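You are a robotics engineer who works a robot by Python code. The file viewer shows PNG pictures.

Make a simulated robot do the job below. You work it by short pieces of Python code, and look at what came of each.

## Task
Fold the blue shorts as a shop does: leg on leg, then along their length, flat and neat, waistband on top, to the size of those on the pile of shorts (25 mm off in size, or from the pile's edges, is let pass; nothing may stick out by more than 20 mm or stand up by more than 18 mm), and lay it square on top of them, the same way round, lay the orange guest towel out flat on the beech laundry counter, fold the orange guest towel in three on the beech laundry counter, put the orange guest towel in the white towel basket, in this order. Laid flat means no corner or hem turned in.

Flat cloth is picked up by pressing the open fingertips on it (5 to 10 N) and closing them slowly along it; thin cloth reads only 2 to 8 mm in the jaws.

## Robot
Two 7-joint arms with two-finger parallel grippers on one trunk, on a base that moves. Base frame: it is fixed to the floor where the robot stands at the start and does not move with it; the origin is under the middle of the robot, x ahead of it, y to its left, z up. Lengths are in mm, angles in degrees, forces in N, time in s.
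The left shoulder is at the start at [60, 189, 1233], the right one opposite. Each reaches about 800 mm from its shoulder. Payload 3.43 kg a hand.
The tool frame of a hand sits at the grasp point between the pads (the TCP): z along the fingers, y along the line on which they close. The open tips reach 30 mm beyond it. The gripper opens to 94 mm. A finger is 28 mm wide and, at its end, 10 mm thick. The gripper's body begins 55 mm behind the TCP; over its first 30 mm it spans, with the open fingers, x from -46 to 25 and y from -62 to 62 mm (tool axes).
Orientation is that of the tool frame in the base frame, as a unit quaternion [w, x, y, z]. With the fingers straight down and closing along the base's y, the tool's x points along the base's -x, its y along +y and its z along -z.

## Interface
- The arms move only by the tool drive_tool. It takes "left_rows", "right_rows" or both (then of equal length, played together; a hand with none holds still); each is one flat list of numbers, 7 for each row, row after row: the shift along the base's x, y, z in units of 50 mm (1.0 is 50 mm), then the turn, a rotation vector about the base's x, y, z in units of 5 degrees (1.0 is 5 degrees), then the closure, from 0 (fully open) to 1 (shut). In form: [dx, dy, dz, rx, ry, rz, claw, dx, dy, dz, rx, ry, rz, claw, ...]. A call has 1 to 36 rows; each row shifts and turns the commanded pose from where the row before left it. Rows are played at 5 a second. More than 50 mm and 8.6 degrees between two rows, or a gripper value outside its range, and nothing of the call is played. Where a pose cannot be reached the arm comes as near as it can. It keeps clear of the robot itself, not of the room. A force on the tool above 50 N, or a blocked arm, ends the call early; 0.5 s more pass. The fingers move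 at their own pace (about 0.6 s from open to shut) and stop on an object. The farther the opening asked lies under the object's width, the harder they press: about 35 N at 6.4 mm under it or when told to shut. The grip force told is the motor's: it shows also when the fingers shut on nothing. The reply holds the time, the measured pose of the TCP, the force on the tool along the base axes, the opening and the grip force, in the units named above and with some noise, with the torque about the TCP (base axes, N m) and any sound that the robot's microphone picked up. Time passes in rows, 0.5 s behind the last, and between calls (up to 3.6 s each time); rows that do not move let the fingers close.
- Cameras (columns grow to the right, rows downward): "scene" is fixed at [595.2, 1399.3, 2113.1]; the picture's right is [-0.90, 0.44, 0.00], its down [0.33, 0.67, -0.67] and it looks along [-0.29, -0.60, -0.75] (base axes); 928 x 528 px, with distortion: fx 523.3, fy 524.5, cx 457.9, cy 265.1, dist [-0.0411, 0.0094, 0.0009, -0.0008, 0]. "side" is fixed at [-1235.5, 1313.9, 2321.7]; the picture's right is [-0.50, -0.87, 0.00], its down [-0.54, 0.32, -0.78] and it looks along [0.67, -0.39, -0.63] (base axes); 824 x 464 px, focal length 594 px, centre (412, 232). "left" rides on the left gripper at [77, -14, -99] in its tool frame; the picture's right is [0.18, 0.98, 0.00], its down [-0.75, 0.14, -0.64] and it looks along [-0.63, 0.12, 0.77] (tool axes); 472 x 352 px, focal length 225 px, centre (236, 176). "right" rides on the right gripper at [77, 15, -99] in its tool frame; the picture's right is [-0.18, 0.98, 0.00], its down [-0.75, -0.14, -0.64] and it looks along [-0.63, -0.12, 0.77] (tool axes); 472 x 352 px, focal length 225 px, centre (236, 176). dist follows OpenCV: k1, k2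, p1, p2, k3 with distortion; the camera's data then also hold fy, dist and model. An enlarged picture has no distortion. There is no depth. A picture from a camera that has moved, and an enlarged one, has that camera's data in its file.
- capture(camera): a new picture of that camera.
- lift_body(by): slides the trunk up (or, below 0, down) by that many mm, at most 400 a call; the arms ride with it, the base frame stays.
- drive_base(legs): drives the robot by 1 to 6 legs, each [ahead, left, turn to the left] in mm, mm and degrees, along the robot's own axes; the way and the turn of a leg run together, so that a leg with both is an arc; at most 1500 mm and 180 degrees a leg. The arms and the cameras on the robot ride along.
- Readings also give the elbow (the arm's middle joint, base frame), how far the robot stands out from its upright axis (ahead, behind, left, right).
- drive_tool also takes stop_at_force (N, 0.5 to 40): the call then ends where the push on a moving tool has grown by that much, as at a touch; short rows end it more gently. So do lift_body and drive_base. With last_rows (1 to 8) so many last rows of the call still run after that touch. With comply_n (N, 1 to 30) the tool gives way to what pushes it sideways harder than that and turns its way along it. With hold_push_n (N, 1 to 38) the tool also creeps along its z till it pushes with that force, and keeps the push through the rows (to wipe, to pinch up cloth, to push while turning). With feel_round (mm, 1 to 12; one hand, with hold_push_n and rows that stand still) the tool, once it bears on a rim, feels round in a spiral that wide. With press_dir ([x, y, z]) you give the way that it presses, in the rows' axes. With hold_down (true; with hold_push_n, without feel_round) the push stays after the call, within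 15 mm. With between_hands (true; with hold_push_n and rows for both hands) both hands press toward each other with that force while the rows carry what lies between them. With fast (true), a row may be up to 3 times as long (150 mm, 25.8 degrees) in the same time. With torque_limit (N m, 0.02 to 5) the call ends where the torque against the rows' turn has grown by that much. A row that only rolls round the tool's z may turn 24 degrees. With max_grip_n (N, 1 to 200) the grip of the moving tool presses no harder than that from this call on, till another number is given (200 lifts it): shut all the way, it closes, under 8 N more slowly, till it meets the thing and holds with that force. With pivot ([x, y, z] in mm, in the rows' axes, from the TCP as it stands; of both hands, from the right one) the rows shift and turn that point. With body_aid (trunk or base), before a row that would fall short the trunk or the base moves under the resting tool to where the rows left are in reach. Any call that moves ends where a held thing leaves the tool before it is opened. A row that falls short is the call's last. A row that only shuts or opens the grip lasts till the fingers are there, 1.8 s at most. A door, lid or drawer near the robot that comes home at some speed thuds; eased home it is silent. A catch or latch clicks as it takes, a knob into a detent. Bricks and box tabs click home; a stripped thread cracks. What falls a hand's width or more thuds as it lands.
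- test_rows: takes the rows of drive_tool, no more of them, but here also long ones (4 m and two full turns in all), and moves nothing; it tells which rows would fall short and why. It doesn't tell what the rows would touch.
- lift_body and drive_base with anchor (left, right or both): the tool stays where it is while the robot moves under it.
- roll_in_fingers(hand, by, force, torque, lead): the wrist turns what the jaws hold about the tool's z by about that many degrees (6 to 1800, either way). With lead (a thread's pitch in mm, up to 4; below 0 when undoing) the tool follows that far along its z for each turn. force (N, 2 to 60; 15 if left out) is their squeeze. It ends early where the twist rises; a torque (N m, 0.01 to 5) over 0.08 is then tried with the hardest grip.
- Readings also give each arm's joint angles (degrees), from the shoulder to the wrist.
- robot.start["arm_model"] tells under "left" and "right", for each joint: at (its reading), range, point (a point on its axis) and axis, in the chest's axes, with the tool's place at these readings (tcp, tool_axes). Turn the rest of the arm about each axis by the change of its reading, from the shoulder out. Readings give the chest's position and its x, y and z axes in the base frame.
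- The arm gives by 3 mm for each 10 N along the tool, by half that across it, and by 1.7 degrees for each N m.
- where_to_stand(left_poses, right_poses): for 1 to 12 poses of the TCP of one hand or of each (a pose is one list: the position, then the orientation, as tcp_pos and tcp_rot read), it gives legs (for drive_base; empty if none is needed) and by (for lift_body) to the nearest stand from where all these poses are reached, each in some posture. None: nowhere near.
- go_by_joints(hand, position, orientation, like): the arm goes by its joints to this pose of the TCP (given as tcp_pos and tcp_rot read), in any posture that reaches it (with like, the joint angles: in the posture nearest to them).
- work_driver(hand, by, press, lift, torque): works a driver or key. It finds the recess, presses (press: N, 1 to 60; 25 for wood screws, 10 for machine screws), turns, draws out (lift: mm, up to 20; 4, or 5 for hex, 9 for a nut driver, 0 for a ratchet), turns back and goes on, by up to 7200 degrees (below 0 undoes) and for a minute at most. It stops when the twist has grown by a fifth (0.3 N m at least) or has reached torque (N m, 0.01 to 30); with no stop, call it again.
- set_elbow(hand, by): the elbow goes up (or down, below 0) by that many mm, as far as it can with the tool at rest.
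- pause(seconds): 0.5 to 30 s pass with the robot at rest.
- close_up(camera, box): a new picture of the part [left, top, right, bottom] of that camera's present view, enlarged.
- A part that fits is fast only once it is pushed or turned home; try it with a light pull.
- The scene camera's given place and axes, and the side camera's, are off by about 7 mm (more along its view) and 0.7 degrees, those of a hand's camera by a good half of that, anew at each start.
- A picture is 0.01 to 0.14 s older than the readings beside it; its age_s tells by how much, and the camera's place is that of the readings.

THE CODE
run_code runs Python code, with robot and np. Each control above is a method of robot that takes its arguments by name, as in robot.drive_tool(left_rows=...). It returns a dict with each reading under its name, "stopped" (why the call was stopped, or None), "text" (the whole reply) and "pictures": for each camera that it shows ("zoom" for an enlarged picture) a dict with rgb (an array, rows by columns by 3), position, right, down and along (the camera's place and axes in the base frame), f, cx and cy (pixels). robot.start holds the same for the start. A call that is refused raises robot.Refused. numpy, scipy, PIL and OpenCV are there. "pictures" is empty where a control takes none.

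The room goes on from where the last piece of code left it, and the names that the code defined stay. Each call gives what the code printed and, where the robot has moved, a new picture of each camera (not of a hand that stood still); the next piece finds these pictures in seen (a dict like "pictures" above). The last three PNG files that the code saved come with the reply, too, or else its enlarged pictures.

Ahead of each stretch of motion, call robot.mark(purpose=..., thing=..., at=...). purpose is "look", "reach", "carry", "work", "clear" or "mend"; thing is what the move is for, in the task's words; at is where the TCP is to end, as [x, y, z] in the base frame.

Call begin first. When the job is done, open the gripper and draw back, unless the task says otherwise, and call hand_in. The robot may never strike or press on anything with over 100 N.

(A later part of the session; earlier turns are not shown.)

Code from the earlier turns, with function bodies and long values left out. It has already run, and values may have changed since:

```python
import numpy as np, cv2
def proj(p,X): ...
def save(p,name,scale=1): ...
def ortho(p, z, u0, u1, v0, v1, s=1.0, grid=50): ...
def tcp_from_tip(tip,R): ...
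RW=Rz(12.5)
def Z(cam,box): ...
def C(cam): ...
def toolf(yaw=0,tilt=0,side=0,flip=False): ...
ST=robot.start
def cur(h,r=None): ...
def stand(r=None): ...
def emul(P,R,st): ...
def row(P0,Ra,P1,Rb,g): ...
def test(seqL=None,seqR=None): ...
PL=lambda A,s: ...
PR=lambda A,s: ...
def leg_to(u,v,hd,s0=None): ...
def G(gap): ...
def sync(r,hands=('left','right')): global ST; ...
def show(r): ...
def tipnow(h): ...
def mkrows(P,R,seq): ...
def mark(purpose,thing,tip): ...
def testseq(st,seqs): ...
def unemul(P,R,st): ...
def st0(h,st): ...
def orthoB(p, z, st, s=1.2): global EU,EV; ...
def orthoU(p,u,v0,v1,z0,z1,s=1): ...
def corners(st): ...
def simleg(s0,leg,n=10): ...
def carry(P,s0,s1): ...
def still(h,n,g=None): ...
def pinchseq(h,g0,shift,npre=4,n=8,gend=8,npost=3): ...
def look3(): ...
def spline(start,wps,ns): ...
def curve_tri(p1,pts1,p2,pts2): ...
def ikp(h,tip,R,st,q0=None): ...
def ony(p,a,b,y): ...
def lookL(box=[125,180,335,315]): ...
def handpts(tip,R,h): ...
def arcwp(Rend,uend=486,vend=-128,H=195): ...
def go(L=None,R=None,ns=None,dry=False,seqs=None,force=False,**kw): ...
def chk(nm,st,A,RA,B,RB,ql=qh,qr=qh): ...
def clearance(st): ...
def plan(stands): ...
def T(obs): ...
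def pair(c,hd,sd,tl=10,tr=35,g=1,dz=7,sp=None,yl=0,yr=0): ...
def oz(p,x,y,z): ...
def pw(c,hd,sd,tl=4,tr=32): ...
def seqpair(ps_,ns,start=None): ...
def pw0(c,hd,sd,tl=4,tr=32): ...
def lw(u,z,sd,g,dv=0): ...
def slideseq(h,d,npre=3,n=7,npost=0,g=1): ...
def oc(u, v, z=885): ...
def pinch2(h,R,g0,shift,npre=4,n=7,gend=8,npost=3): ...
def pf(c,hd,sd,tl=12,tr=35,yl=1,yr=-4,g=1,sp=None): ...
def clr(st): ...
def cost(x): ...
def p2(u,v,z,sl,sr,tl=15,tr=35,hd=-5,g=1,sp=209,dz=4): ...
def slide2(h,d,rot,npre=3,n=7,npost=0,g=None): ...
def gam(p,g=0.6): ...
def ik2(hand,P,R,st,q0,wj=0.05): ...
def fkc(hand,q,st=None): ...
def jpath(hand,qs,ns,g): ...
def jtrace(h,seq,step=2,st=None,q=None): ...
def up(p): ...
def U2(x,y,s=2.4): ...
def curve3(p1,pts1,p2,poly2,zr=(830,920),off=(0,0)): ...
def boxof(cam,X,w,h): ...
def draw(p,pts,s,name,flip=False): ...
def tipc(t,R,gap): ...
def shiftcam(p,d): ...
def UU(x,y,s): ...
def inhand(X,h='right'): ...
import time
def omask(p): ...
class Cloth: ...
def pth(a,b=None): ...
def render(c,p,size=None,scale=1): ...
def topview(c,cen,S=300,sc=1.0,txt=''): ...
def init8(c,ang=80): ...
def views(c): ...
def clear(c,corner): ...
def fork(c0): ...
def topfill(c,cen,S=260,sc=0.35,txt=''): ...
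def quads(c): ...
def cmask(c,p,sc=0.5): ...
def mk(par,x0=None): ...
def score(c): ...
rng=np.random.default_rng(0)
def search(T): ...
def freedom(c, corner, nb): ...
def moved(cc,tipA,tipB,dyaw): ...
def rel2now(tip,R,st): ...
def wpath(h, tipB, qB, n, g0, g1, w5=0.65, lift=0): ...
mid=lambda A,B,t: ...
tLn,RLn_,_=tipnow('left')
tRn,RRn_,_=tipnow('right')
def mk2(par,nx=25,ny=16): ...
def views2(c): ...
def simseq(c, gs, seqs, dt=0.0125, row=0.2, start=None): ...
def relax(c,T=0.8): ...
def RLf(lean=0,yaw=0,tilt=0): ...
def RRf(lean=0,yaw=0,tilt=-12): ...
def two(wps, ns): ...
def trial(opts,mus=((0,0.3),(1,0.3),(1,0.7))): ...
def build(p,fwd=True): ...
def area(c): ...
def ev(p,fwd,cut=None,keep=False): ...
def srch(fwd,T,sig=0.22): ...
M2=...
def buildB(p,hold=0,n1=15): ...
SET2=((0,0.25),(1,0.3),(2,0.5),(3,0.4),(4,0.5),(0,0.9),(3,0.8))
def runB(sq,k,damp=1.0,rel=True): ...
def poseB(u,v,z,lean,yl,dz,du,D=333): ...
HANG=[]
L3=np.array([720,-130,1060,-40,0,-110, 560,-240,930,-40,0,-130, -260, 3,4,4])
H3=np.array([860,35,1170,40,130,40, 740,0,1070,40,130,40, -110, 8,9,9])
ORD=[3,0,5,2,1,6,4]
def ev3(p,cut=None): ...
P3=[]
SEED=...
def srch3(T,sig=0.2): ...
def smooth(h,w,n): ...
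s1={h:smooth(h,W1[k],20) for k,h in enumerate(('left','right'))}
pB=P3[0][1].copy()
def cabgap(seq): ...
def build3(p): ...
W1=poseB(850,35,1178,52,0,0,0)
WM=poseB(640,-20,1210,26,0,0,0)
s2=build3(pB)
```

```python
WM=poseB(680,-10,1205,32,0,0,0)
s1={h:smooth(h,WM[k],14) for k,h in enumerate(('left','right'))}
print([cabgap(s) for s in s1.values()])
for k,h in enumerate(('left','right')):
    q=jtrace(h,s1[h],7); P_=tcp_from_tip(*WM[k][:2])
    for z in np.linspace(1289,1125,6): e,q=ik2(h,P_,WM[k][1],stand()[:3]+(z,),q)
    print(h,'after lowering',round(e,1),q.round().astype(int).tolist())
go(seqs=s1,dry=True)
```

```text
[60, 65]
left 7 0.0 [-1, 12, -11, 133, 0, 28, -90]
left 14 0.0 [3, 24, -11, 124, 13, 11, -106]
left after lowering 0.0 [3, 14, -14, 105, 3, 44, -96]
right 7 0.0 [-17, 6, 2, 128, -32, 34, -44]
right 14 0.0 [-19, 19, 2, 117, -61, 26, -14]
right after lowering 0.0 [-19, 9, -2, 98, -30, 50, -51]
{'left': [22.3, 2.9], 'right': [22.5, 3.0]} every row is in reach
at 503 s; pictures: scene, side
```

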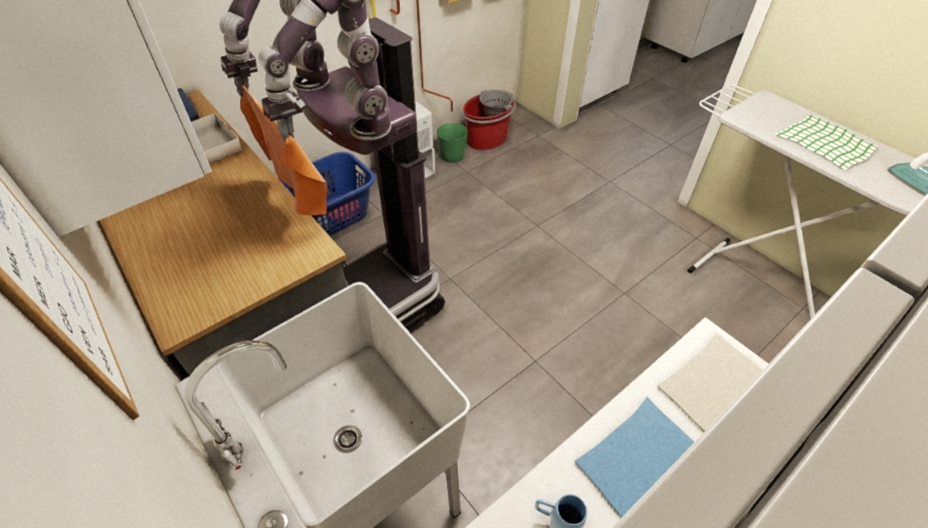

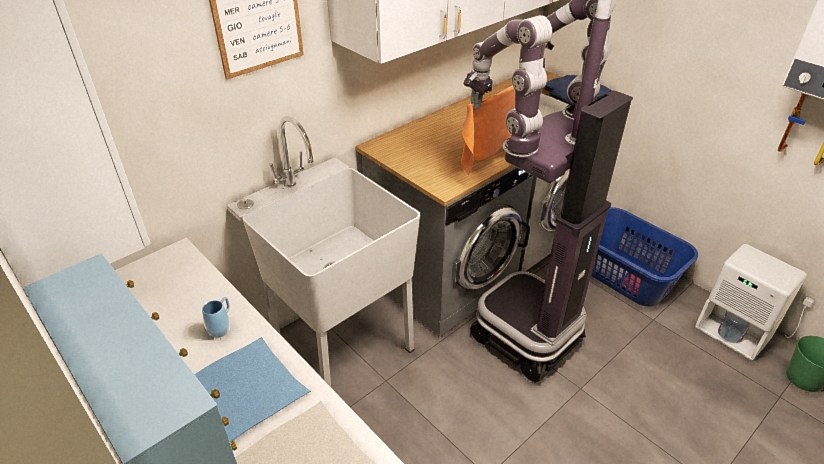

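```python
mark('carry','orange guest towel',tcp_from_tip(*W1[0][:2]))
r=go(seqs=s1)
r=robot.lift_body(by=-164,anchor='both'); sync(r); show(r)
```

```text
left rows 14 max step 22 mm 2.9 deg
right rows 14 max step 23 mm 3.0 deg
t 506.3 stopped: None stand [ 159.  -228.6    1.6 1288.9]
  left tip [ 680.2   -9.  1203.6] z [0.52, -0.0, -0.85] y [0.85, -0.0, 0.52] gap 6.2 F [-0.6 -1.1 -0.4] q [3.0, 22.0, -6.0, 122.0, 12.0, 12.0, -106.0]
  right tip [ 681.7 -343.  1204.7] z [0.54, -0.21, -0.81] y [-0.83, 0.0, -0.56] gap 7.0 F [-0.9  0.9 -2.3] q [-18.0, 14.0, 12.0, 111.0, -59.0, 27.0, -16.0]
   left joints allow a turn about the tool's z of: [70.0, -270.0] | right joints allow a turn about the tool's z of: [200.0, -150.0] | stops so far: 1
t 509.4 stopped: None stand [ 159.  -228.6    1.6 1121.8]
  left tip [ 681.3   -9.4 1204.1] z [0.52, -0.0, -0.85] y [0.85, -0.0, 0.52] gap 6.2 F [-0.6 -1.4 -0.2] q [3.0, 14.0, -14.0, 104.0, 4.0, 45.0, -96.0]
  right tip [ 682.4 -342.9 1205. ] z [0.55, -0.21, -0.81] y [-0.83, 0.0, -0.56] gap 7.0 F [-0.6  1.1 -2.4] q [-18.0, 12.0, -6.0, 100.0, -30.0, 51.0, -52.0]
   stops so far: 1
at 510 s; pictures: scene, right, left, side
```

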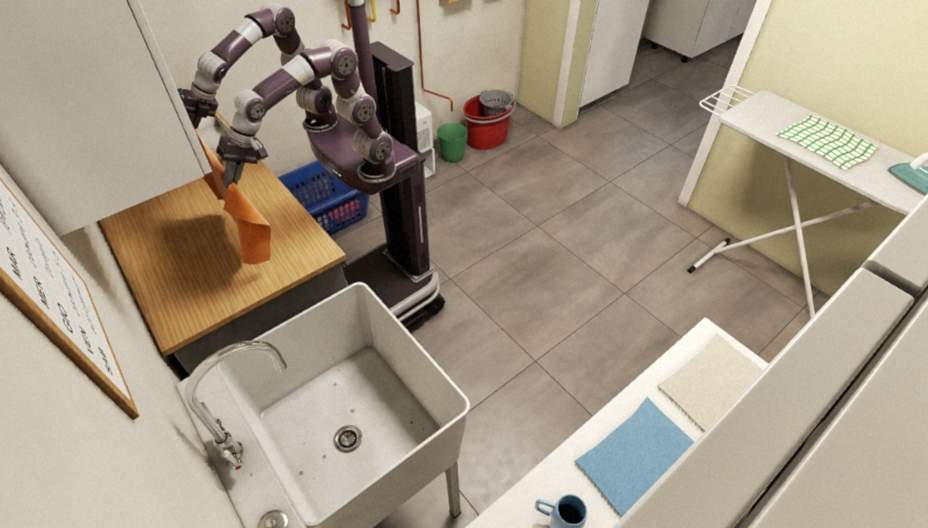

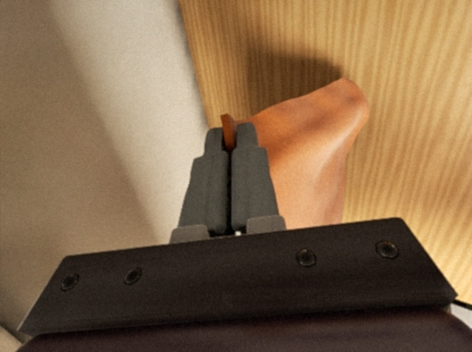

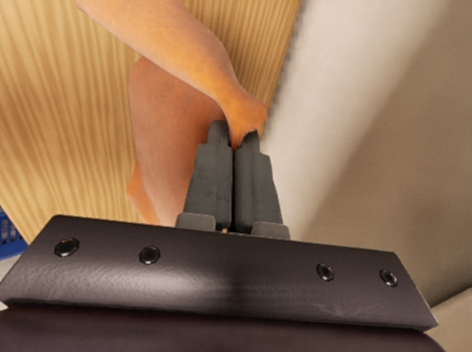

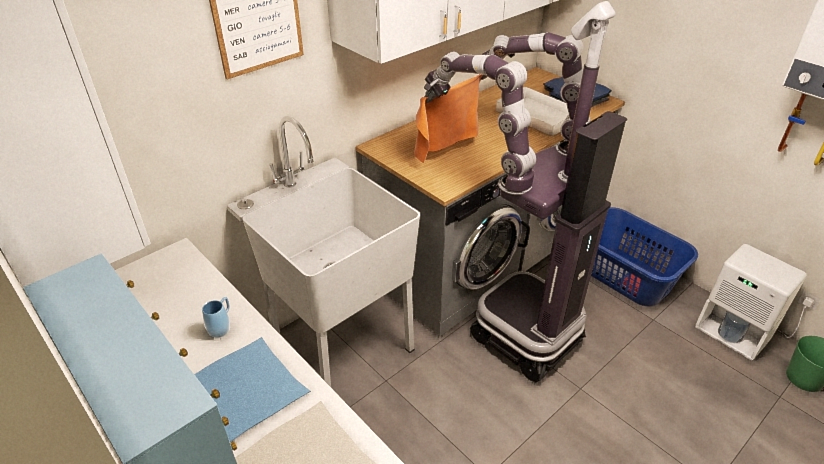

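```python
ps6=Z('scene',[170,110,300,275]); pd6=Z('side',[400,68,500,170]); pl=C('left'); pr=C('right')
save(ps6,'s.png',1.4); save(pd6,'d.png',1.5)
```

```text
at 510 s; pictures: s.png, d.png
```

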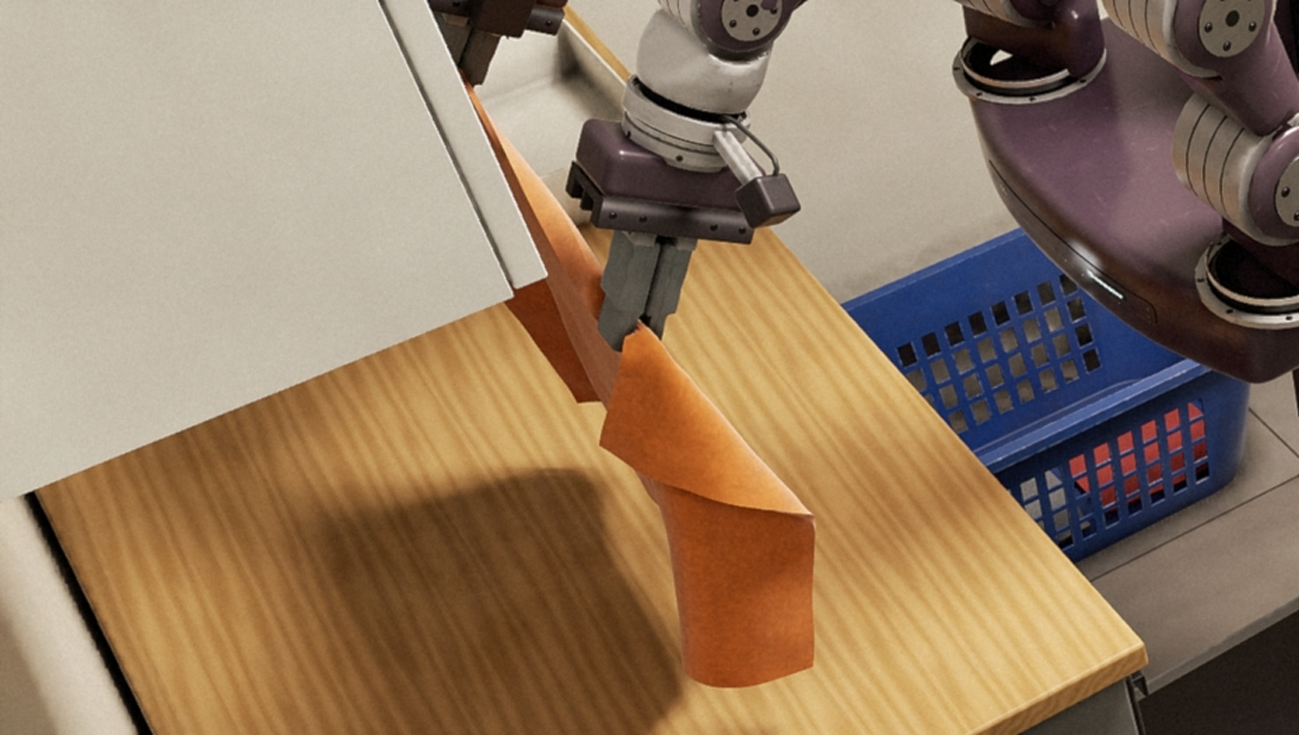

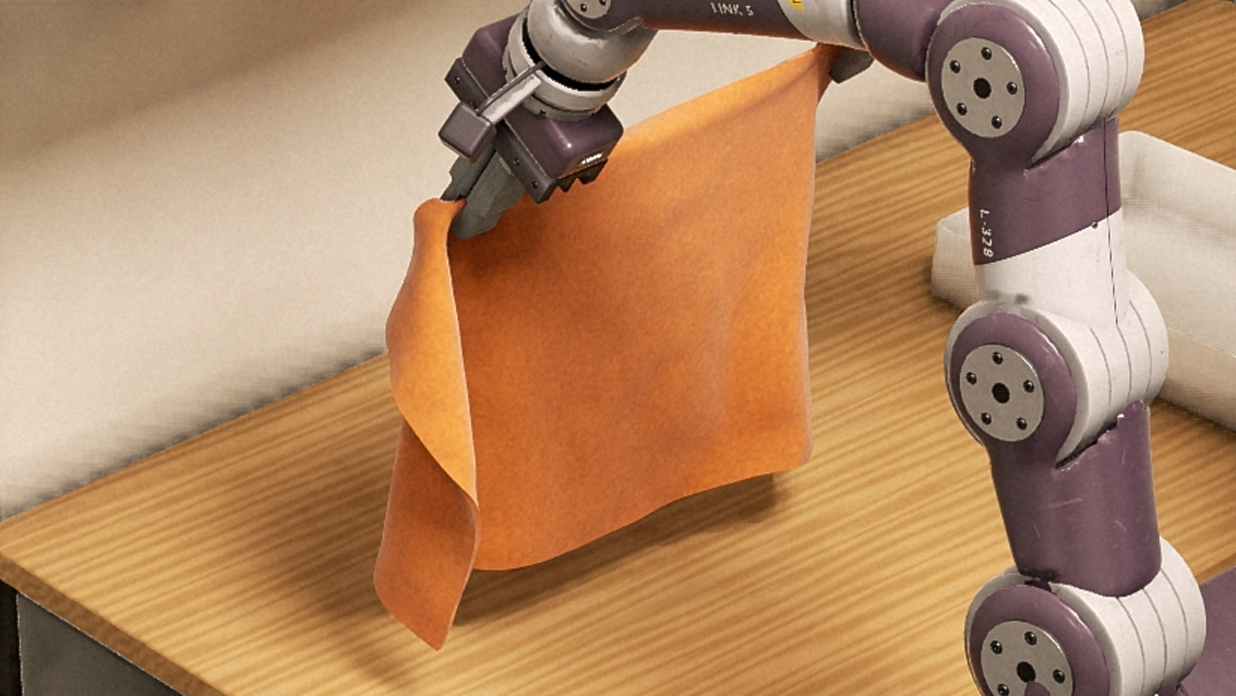

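```python
A3=T([(ps6,578/1.4,402/1.4),(pr,345,78)]); B3=T([(ps6,813/1.4,665/1.4),(pd6,440/1.5,650/1.5)]); print(A3,B3)
tLn,RLn_,_=tipnow('left'); tRn,RRn_,_=tipnow('right')
def mk3(par,nx=25,ny=16):
    Lb,ks,a,b,ang,slack,ox,oz_=par
    c=Cloth(Lb,a=a,b=b,nx=nx,ny=ny,ks=ks,mus=0.6,th=0.0075,mu=0.4); I=c.I; hx=a/(nx-1); hy=b/(ny-1)
    c.x=np.c_[np.full(c.N,tLn[0]/1e3-0.008),tRn[1]/1e3-0.012+c.X[:,0],tLn[2]/1e3+0.03-c.X[:,1]]
    over=np.maximum(c.X[:,0]-0.36,0); c.x[:,0]+=over*(0.5-c.X[:,1]/b*0.9)+np.maximum(0.06-c.X[:,0],0)*0.7*np.minimum(1,c.X[:,1]/0.08)
    ids=np.array([I[0,0],I[1,0],I[0,1],I[1,1]]); an=np.radians(ang); bis=np.array([-np.sin(an),0,np.cos(an)]); per=np.array([-np.cos(an),0,-np.sin(an)])
    gR=(ids,np.array([ox,0,oz_])+c.X[ids,:1]*(bis+per)/2**.5+c.X[ids,1:]*(bis-per)/2**.5)
    s0=0.334+ox+slack; i0=int(s0/hx); idl=[]; loc=[]
    for i in (i0,i0+1):
        for j,(y,z) in enumerate(((0.005,0.0),(0,-hy*0.96),(-0.005,0.0))): idl.append(I[i,j]); loc.append((i*hx-s0,y,z))
    gs=[(np.array(idl),np.array(loc)),gR]; ps_=[(tLn,RLn_),(tRn,RRn_)]
    xs=[c.x[g[0]].copy() for g in gs]; c.damp=12
    for k in range(40):
        t_=min(1,k/25); c.pins=[(g[0],x*(1-t_)+(p[0]/1e3+g[1]@p[1].T)*t_) for g,x,p in zip(gs,xs,ps_)]; c.step(0.015)
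    c.damp=3.5; c.run(gs,[pth(p) for p in ps_],1.4,0.02); return c,gs
mS=omask(pd6); hs=cv2.cvtColor(pd6['rgb'],cv2.COLOR_RGB2HSV); mS=((hs[...,0]<15)&(hs[...,1]>130)).astype(np.uint8); mS=cv2.morphologyEx(mS,cv2.MORPH_OPEN,np.ones((5,5))); mS[:160]=0
def sc3(c):
    k=cmask(c,pd6,1.0); k[:160]=0; I=c.I; pj=lambda p,i:proj(p,(RW@(c.x[i]*1e3))[None])[0]
    return 4*(1-(k&mS).sum()/(k|mS).sum())+(np.linalg.norm(c.x[I[0,-1]]*1e3-A3[0])+np.linalg.norm(c.x[I[-1,-1]]*1e3-B3[0])+1.1*np.linalg.norm(pj(ps6,I[-1,0])-[600/1.4,445/1.4]))/100
l4=np.array([0.009,0.003,0.44,0.28,55,-0.004,0.005,-0.035]); h4=np.array([0.02,0.06,0.51,0.32,125,0.02,0.022,-0.008]); F3=[]
t0=time.time()
while time.time()-t0<150:
    p=np.array([0.014,0.015,0.475,0.295,90,0.005,0.016,-0.02]) if len(F3)<4 else F3[int(rng.integers(0,4))][1]
    p=np.clip(p+rng.normal(size=8)*(h4-l4)*0.15,l4,h4)
    try: c,gs=mk3(p)
    except Exception: continue
    F3.append((sc3(c),p,c,gs)); F3.sort(key=lambda x:x[0])
print(len(F3)); [print(round(x[0],3),[round(float(y),3) for y in x[1]]) for x in F3[:6]]
def views2(c): return np.hstack([render(c,ps6)[30:494,250:650],render(c,pd6)[:,220:600],topview(c,(680,-170),464,0.9)])
save(np.vstack([views2(x[2]) for x in F3[:2]]),'h.png')
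```

```text
(array([ 673.3, -337.7,  930.9]), [0.9, 0.9]) (array([652.8,  33.4, 929.3]), [0.1, 0.1])
305
1.859 [0.011, 0.003, 0.455, 0.314, 116.495, 0.012, 0.005, -0.016]
1.881 [0.009, 0.003, 0.475, 0.315, 102.105, 0.012, 0.012, -0.017]
1.881 [0.012, 0.003, 0.46, 0.319, 119.485, 0.014, 0.005, -0.014]
1.883 [0.011, 0.003, 0.46, 0.32, 118.953, 0.006, 0.007, -0.008]
1.896 [0.013, 0.003, 0.462, 0.317, 108.349, 0.013, 0.005, -0.018]
1.904 [0.012, 0.003, 0.459, 0.32, 116.353, 0.017, 0.006, -0.017]
at 510 s; pictures: h.png
```

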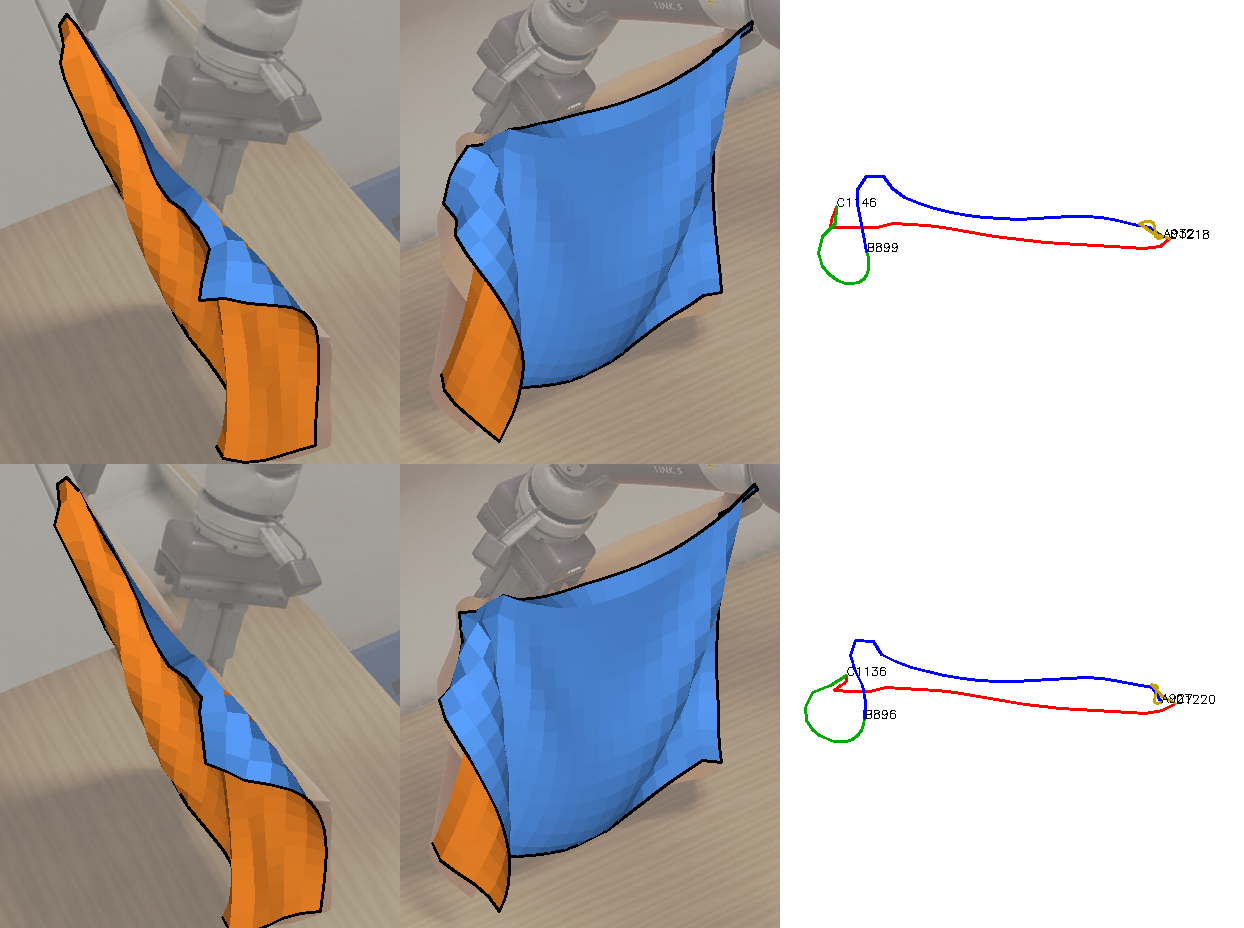

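```python
poly=np.array([(415,212),(415,255),(387,325),(388,370),(402,420),(385,505),(373,583),(400,615),(440,650),(472,569),(520,568),(590,540),(670,502),(740,482),(800,467),(812,450),(806,380),(804,280),(815,140),(818,100),(830,50),(815,48),(620,135),(460,200)])/1.5
mS=np.zeros(pd6['rgb'].shape[:2],np.uint8); cv2.fillPoly(mS,[poly.round().astype(np.int32)],1)
def sc3(c):
    k=cmask(c,pd6,1.0); I=c.I; pj=lambda p,i:proj(p,(RW@(c.x[i]*1e3))[None])[0]
    return 8*(1-(k&mS).sum()/(k|mS).sum())+(np.linalg.norm(c.x[I[0,-1]]*1e3-A3[0])+np.linalg.norm(c.x[I[-1,-1]]*1e3-B3[0])+1.1*np.linalg.norm(pj(ps6,I[-1,0])-[600/1.4,445/1.4]))/100
l4=np.array([0.009,0.008,0.44,0.275,55,-0.004,0.005,-0.035]); h4=np.array([0.02,0.12,0.51,0.31,125,0.02,0.022,-0.008]); F3=[]
t0=time.time()
while time.time()-t0<120:
    p=np.array([0.014,0.04,0.475,0.292,90,0.003,0.016,-0.02]) if len(F3)<4 else F3[int(rng.integers(0,4))][1]
    p=np.clip(p+rng.normal(size=8)*(h4-l4)*0.13,l4,h4)
    try: c,gs=mk3(p)
    except Exception: continue
    F3.append((sc3(c),p,c,gs)); F3.sort(key=lambda x:x[0])
print(len(F3)); [print(round(x[0],3),[round(float(y),3) for y in x[1]]) for x in F3[:8]]
save(np.vstack([views2(x[2]) for x in F3[:2]]),'h.png')
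```

```text
180
2.052 [0.015, 0.008, 0.475, 0.3, 74.708, -0.004, 0.01, -0.019]
2.064 [0.014, 0.008, 0.48, 0.297, 75.214, -0.002, 0.009, -0.02]
2.075 [0.016, 0.01, 0.473, 0.296, 63.902, -0.002, 0.005, -0.025]
2.086 [0.015, 0.008, 0.48, 0.297, 70.029, -0.002, 0.01, -0.025]
2.09 [0.016, 0.015, 0.467, 0.297, 56.787, 0.0, 0.005, -0.023]
2.091 [0.014, 0.008, 0.48, 0.302, 66.866, -0.002, 0.009, -0.021]
2.093 [0.016, 0.008, 0.469, 0.302, 74.803, -0.004, 0.007, -0.02]
2.119 [0.013, 0.023, 0.472, 0.306, 70.207, -0.004, 0.009, -0.018]
at 510 s; pictures: h.png
```

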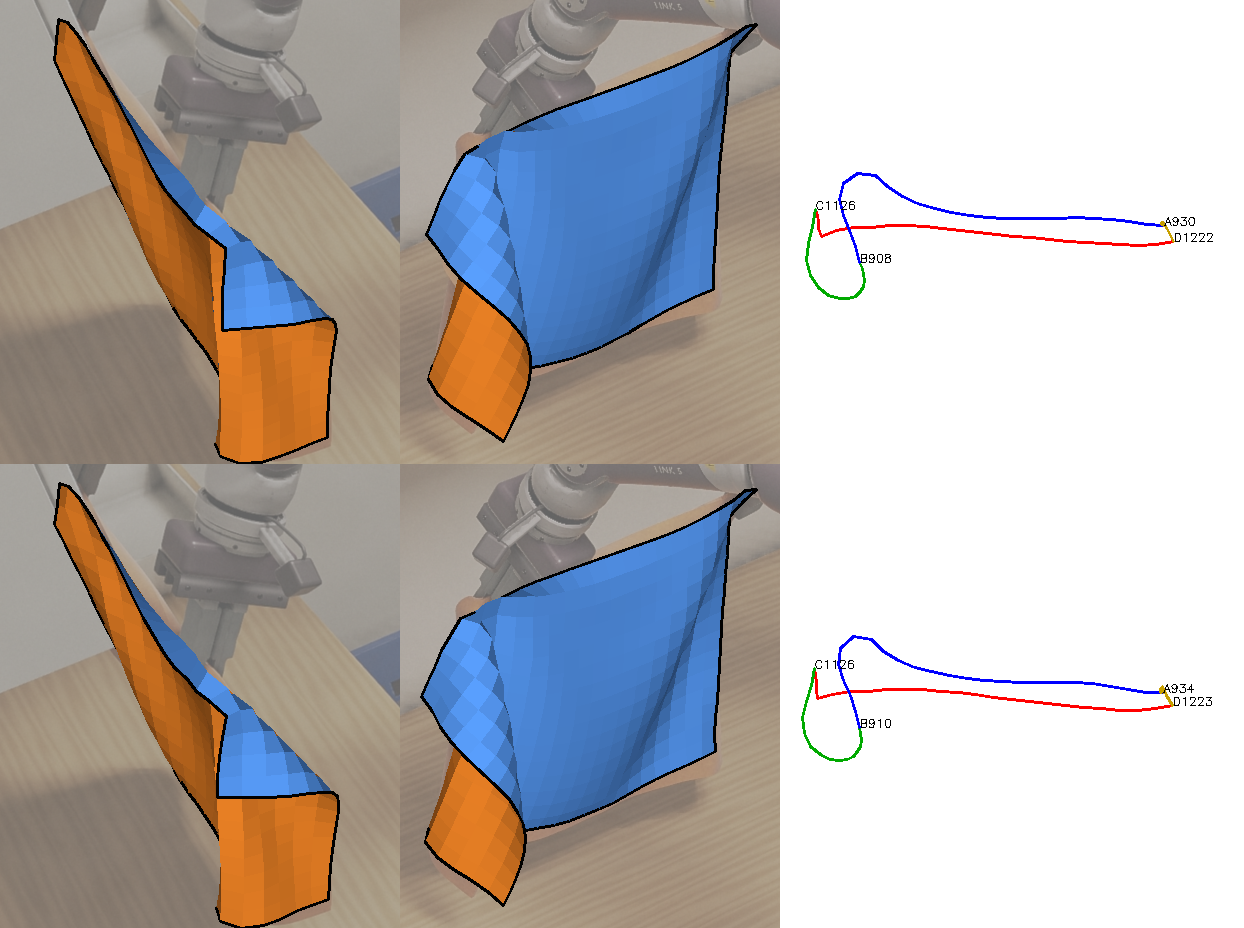

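```python
_step0=Cloth.step if not hasattr(Cloth,'_s0') else Cloth._s0; Cloth._s0=_step0
def step2(s,dt=0.01):
    cr=getattr(s,'crease',None)
    if cr is not None:
        I=s.I; f=np.zeros((s.N,3))
        for i,F in cr:
            a,b,c_=I[i-1],I[i],I[i+1]; n=np.cross(s.x[c_]-s.x[a],np.gradient(s.x[b],axis=0)); n/=np.linalg.norm(n,axis=1)[:,None]
            w=np.minimum(1,np.arange(s.ny)/4)[:,None]*F; f[a]+=w*n; f[c_]+=w*n; f[b]-=2*w*n
        s.v=s.v+f*dt/s.m[:,None]
    _step0(s,dt)
Cloth.step=step2
ims=[]; M3=[]
for k,F in ((0,-0.00015),(4,-0.0003),(7,-0.00012)):
    c=fork(F3[k][2]); gs=F3[k][3]; c.crease=[(2,F),(3,F),(5,-F*0.6),(6,-F*0.6)]; c.run(gs,[pth((tLn,RLn_)),pth((tRn,RRn_))],2.0,0.02); M3.append((c,gs)); ims.append(views2(c))
save(np.vstack(ims),'h.png')
```

```text
at 510 s; pictures: h.png
```

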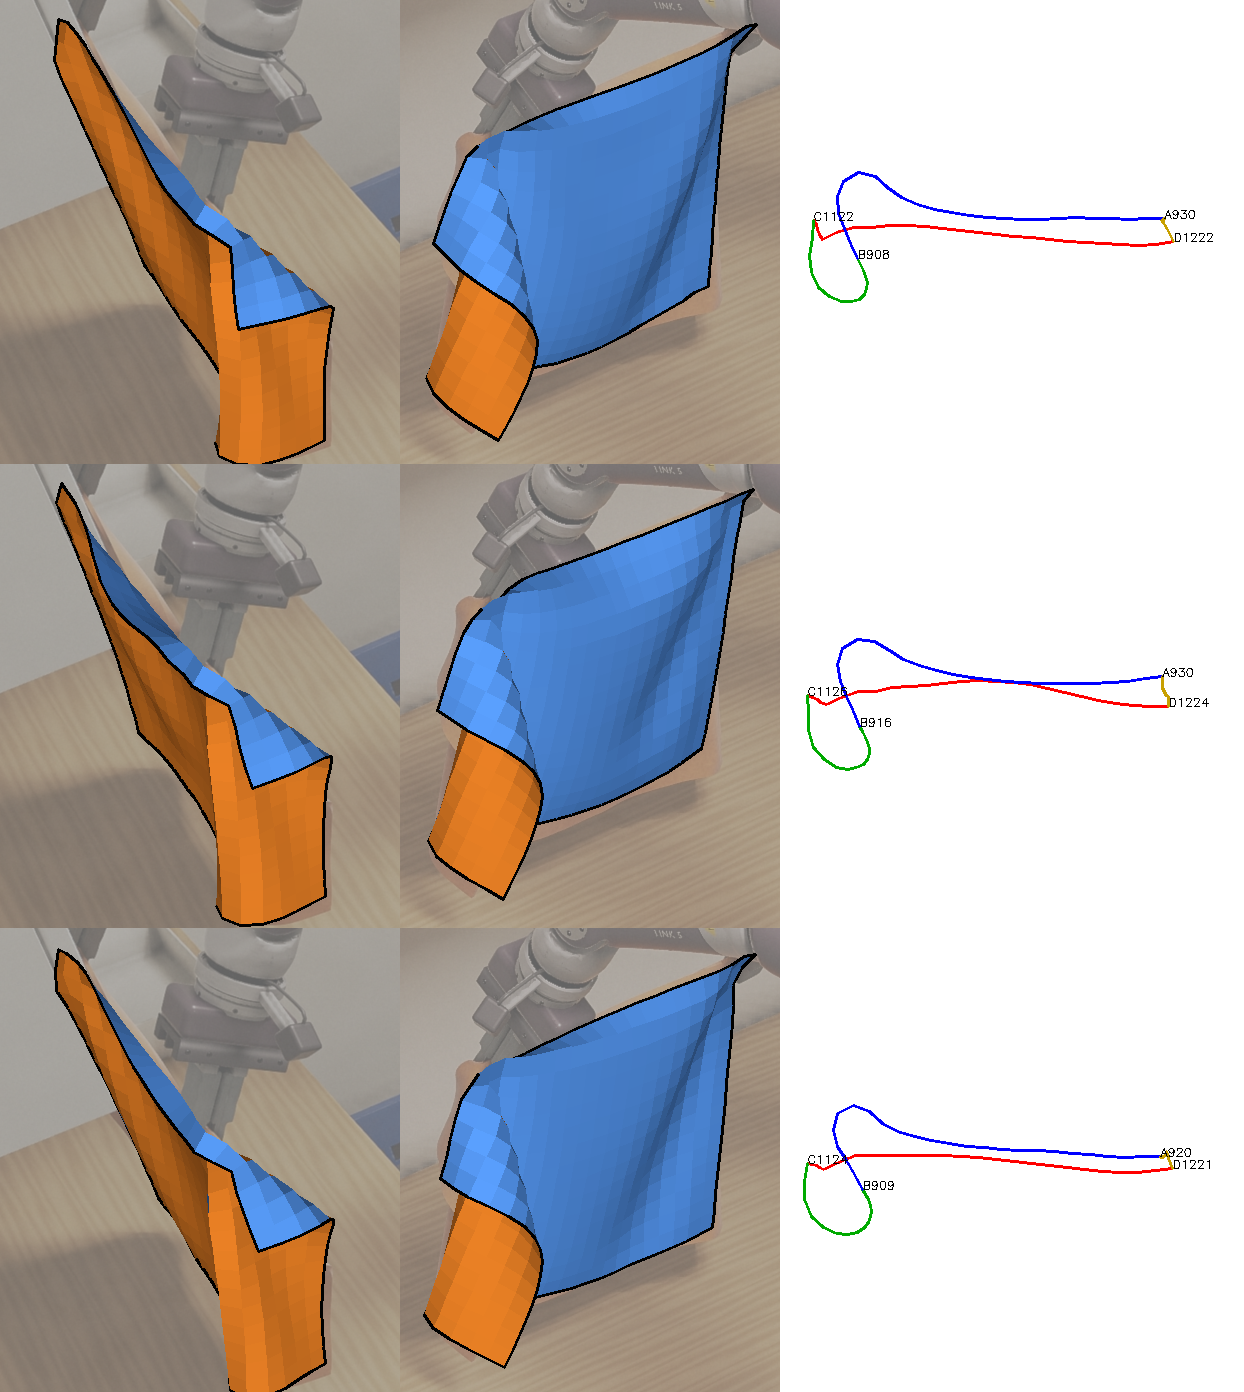

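```python
def poseB(u,v,z,lean,yl,dz,du,D=333,ti=-20):
    dv=np.sqrt(D**2-dz**2-du**2); al=np.degrees(np.arctan2(du,dv))
    return ((u,v,z),RLf(lean,yl+al,0),1.0),((u+du,v-dv-1.5,z+dz),RRf(lean,al,ti),1.0)
W0=W1; W1=poseB(850,35,1185,52,0,0,0); H2=[]
for k,(im_,mu) in enumerate(SET2):
    c=fork(HANG[im_]); c.damp=2.5
    if k in (1,2,6): F=-0.0007 if k!=1 else -0.0011; c.crease=[(2,F),(3,F),(5,-F*0.7),(6,-F*0.7)]
    st_=poseB(855,35,1185,55,0,0,0,ti=-12); c.run(M2[im_][1],[pth(st_[j][:2],W1[j][:2]) for j in range(2)],1.0,0.02); c.run(M2[im_][1],[pth(W1[j][:2]) for j in range(2)],1.5,0.02); c.v[:]=0; H2.append(c)
save(np.hstack([topview(c,(850,-130),300,0.55) for c in H2[:5]]),'v.png'); print([int(c.x[:,2].min()*1e3) for c in H2])
def build3(p):
    a=poseB(p[0],p[1],p[2],49,p[3],p[4],p[5]); b=poseB(p[6],p[7],p[8],28,p[9],p[10],p[11]); e=poseB(503,p[12],886,2,0,0,-22,ti=-12)
    ns=[int(round(x)) for x in p[13:16]]
    return [spline(W1[k],[a[k],b[k],e[k]],ns) for k in range(2)]
def ev3(p,cut=None):
    sq=build3(p); tot=0; cs=[]
    for s in sq:
        if np.linalg.norm(np.diff(np.array([x[0] for x in s]),axis=0),axis=1).max()>47: return 9,cs
    for n_,k in enumerate(ORD):
        im_,mu=SET2[k]; c=fork(H2[k]); c.mu=mu; c.damp=1.0; simseq(c,M2[im_][1],sq,0.02,start=[w[:2] for w in W1])
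        tot+=max(0,0.93-area(c)); cs.append(c)
        if cut is not None and tot>cut*min(1,(n_+2.5)/7)+0.01: return 9,cs
    return tot,cs
L3[12]=-228; H3[0]=855; old=[x[1] for x in P3[:4]]; P3=[]
SEED=[np.clip(x,L3,H3) for x in old]+[np.array([850,-55,1118,10,20,10,690,-185,1025,0,20,20,-225,7,7,9.])]
srch3(240,0.17)
```

```text
[884, 887, 890, 877, 892, 884, 877]
59
0.189 [814, -53, 1104, 17, 45, -15, 656, -183, 1031, -2, 43, 35, -228, 7, 6, 9]
0.211 [854, -51, 1113, 17, 45, -15, 693, -183, 1029, -2, 43, 40, -228, 7, 6, 9]
0.216 [848, -51, 1109, 17, 51, -2, 693, -183, 1029, -2, 68, 40, -228, 7, 6, 9]
0.223 [854, -105, 1134, 12, 39, -28, 693, -208, 1029, -2, 46, 40, -228, 7, 6, 9]
at 510 s; pictures: v.png, h.png
```

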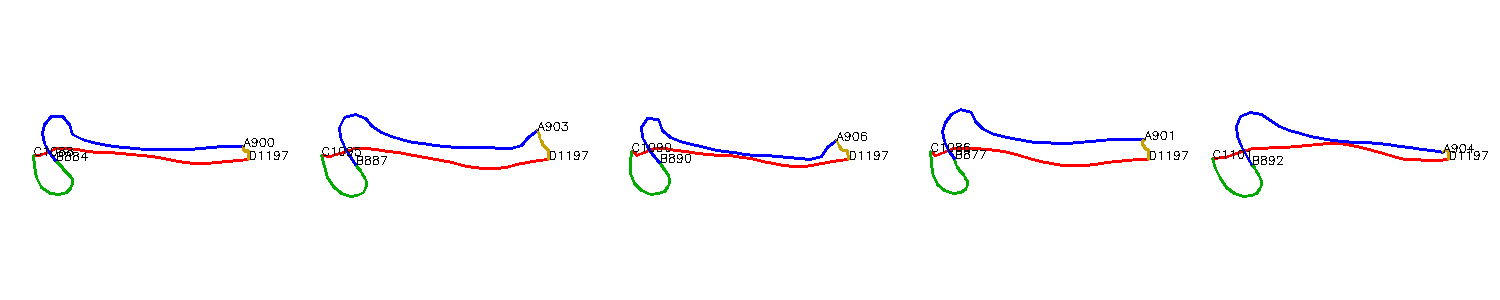

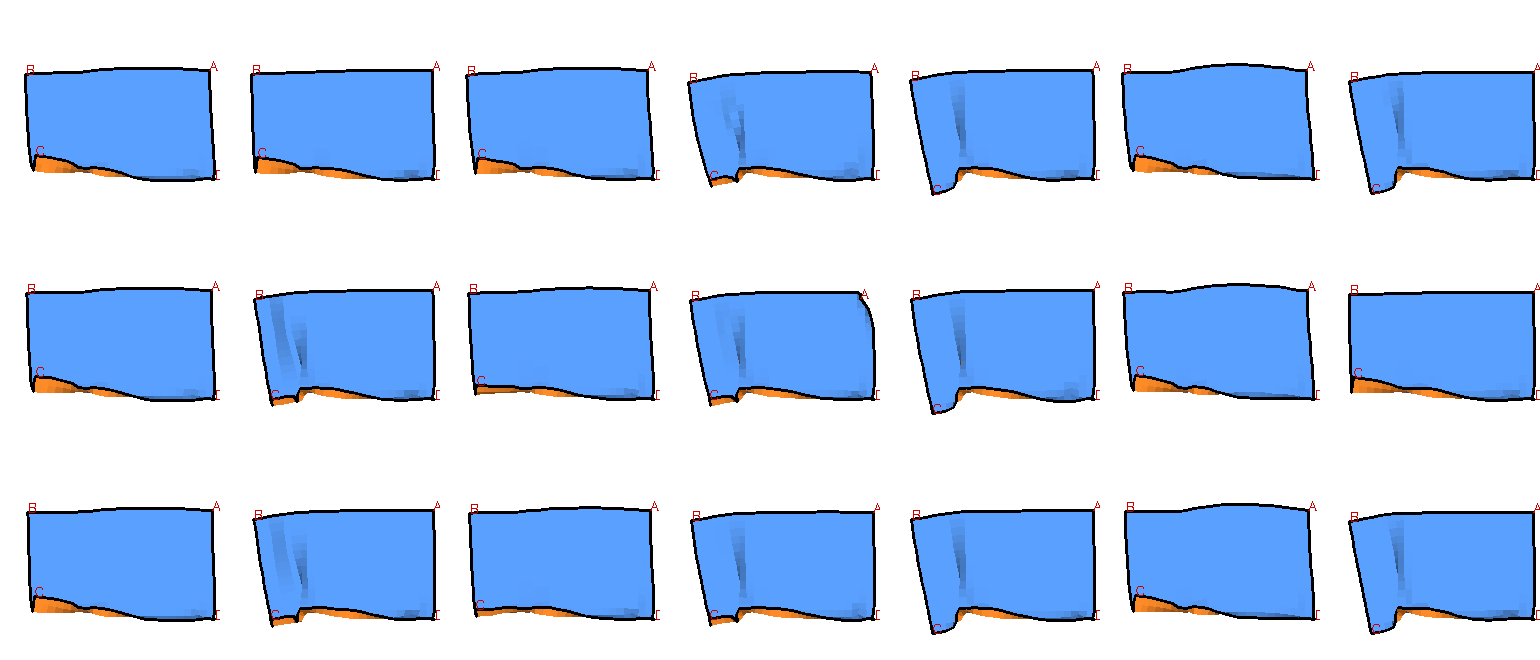

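```python
pF=np.array([840,-55,1096,17,42,-10, 680,-183,1020,-2,43,30,-228,7,6,9.]); W1=poseB(850,35,1174,52,0,0,0)
s2=build3(pF); SQ={h:smooth(h,W1[k],13)+s2[k] for k,h in enumerate(('left','right'))}
for h in SQ: jtrace(h,SQ[h],4); print(cabgap(SQ[h]))
print([int(np.linalg.norm((a[0]+15*a[1][:,2])-(b[0]+10*b[1][:,2]))) for a,b in zip(SQ['left'],SQ['right'])])
PL,RL_=cur('left'); PR,RR_=cur('right'); print('now',np.linalg.norm(PL+15*RL_[:,2]-PR-10*RR_[:,2]))
go(seqs=SQ,dry=True); print(handpts(*poseB(503,-228,886,2,0,0,-22,ti=-12)[1][:2],'right'))
```

```text
left 4 0.0 [4, 19, -14, 101, 6, 38, -99]
left 8 0.0 [6, 29, -14, 94, 13, 26, -107]
left 12 0.0 [7, 37, -14, 87, 21, 20, -116]
left 16 0.0 [1, 38, -13, 90, -11, 15, -77]
left 20 0.0 [-10, 41, -12, 93, -57, 21, -19]
left 24 0.0 [-20, 35, -12, 106, -40, 23, -31]
left 28 0.0 [-28, 31, -10, 120, -29, 22, -37]
left 32 0.0 [-34, 35, -9, 128, -19, 18, -41]
left 35 0.0 [-36, 40, -8, 128, -3, 19, -57]
33
right 4 0.0 [-20, 18, -6, 95, -36, 48, -45]
right 8 0.0 [-21, 30, -6, 84, -49, 46, -33]
right 12 0.0 [-22, 41, -6, 72, -56, 47, -26]
right 16 0.0 [-19, 39, -6, 76, -57, 44, -25]
right 20 0.0 [-13, 35, -5, 87, -61, 37, -22]
right 24 0.0 [0, 26, -4, 102, -46, 27, -49]
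right 28 0.0 [9, 21, -2, 119, -39, 22, -63]
right 32 0.0 [18, 24, 0, 136, -61, 12, -44]
right 35 0.0 [23, 30, 2, 139, -70, 12, -38]
35
[329, 329, 329, 329, 328, 328, 328, 328, 328, 327, 327, 327, 327, 326, 326, 325, 325, 325, 324, 324, 325, 325, 326, 326, 327, 328, 328, 328, 328, 328, 328, 328, 329, 329, 330]
now 329.44809556347
{'left': [42.5, 4.0], 'right': [37.9, 3.7]} every row is in reach
{'cam': array([ 458., -609., 1028.]), 'body+': array([ 428., -565.,  973.]), 'body+2': array([ 527., -572.,  976.]), 'body-': array([ 433., -496.,  958.]), 'body-2': array([ 532., -502.,  961.]), 'wrist': array([ 476., -512., 1116.])}
at 510 s; pictures: scene, side
```

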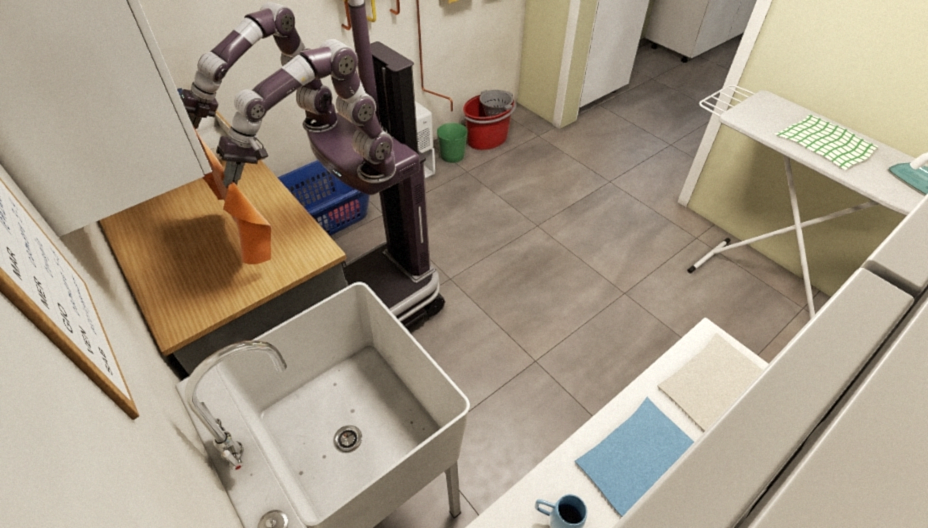

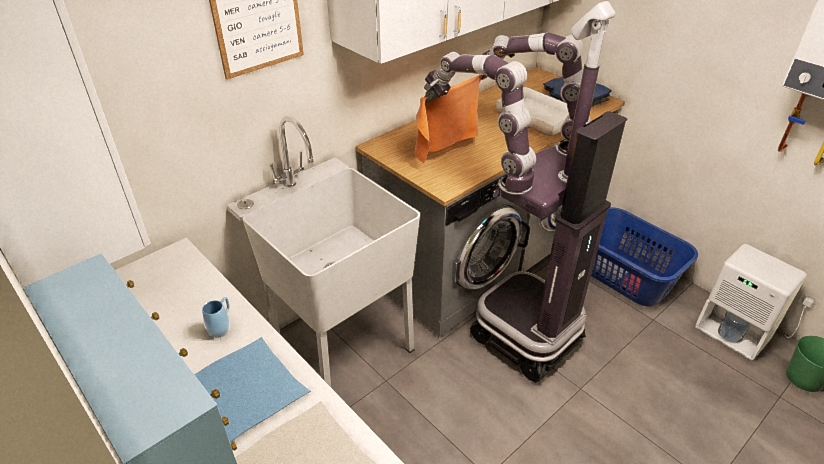

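```python
def build3(p,ze=892):
    a=poseB(p[0],p[1],p[2],49,p[3],p[4],p[5]); b=poseB(p[6],p[7],p[8],28,p[9],p[10],p[11]); e=poseB(503,p[12],ze,2,0,0,-22,ti=-12,D=332)
    ns=[int(round(x)) for x in p[13:16]]
    return [spline(W1[k],[a[k],b[k],e[k]],ns) for k in range(2)]
s2=build3(pF); SQ={h:smooth(h,W1[k],13)+s2[k] for k,h in enumerate(('left','right'))}
mark('work','orange guest towel',SQ['left'][-1][0])
r=go(seqs=SQ)
```

```text
left rows 35 max step 42 mm 4.0 deg
right rows 35 max step 37 mm 3.7 deg
t 518.1 stopped: None stand [ 159.  -228.6    1.6 1122.3]
  left tip [ 502.6 -228.2  891.5] z [0.04, 0.0, -1.0] y [1.0, -0.06, 0.04] gap 5.1 F [-0.4 -0.5  0.8] q [-36.0, 30.0, 8.0, 119.0, -4.0, 21.0, -55.0]
  right tip [ 480.6 -562.   891.3] z [0.03, -0.21, -0.98] y [-1.0, 0.06, -0.04] gap 7.0 F [ 0.2  1.6 -0.7] q [23.0, 19.0, 18.0, 130.0, -56.0, 13.0, -52.0]
   left joints allow a turn about the tool's z of: [110.0, -220.0] | right joints allow a turn about the tool's z of: [260.0, -130.0] | stops so far: 1
at 518 s; pictures: scene, right, left, side
```

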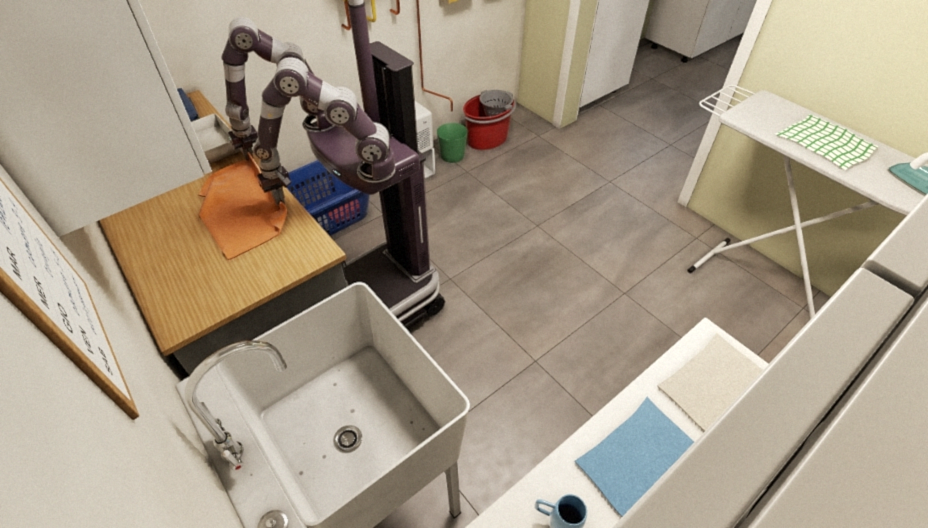

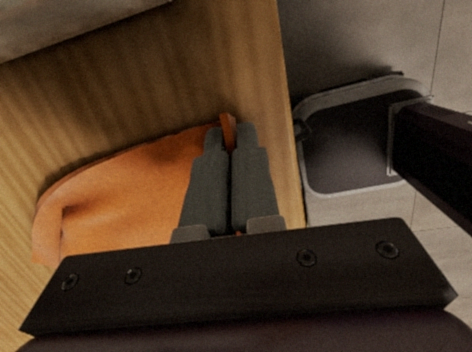

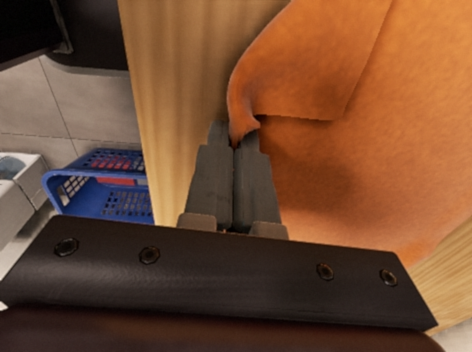

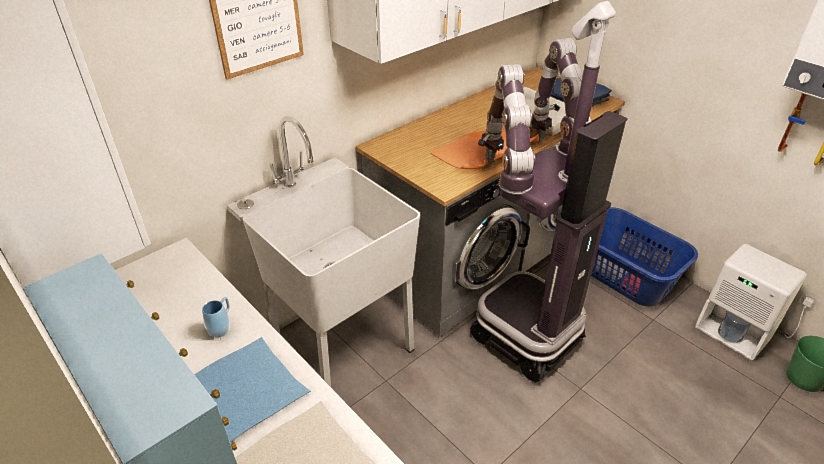

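```python
ps6=Z('scene',[180,145,310,265]); pd6=Z('side',[420,115,520,178]); pl=C('left'); pr=C('right')
save(ps6,'s.png',1.5); save(pd6,'d.png',1.5)
save(np.hstack([ortho(p,880,420,860,-640,-40,1.25) for p in (ps6,pr)]),'o.png')
```

```text
at 518 s; pictures: s.png, d.png, o.png
```

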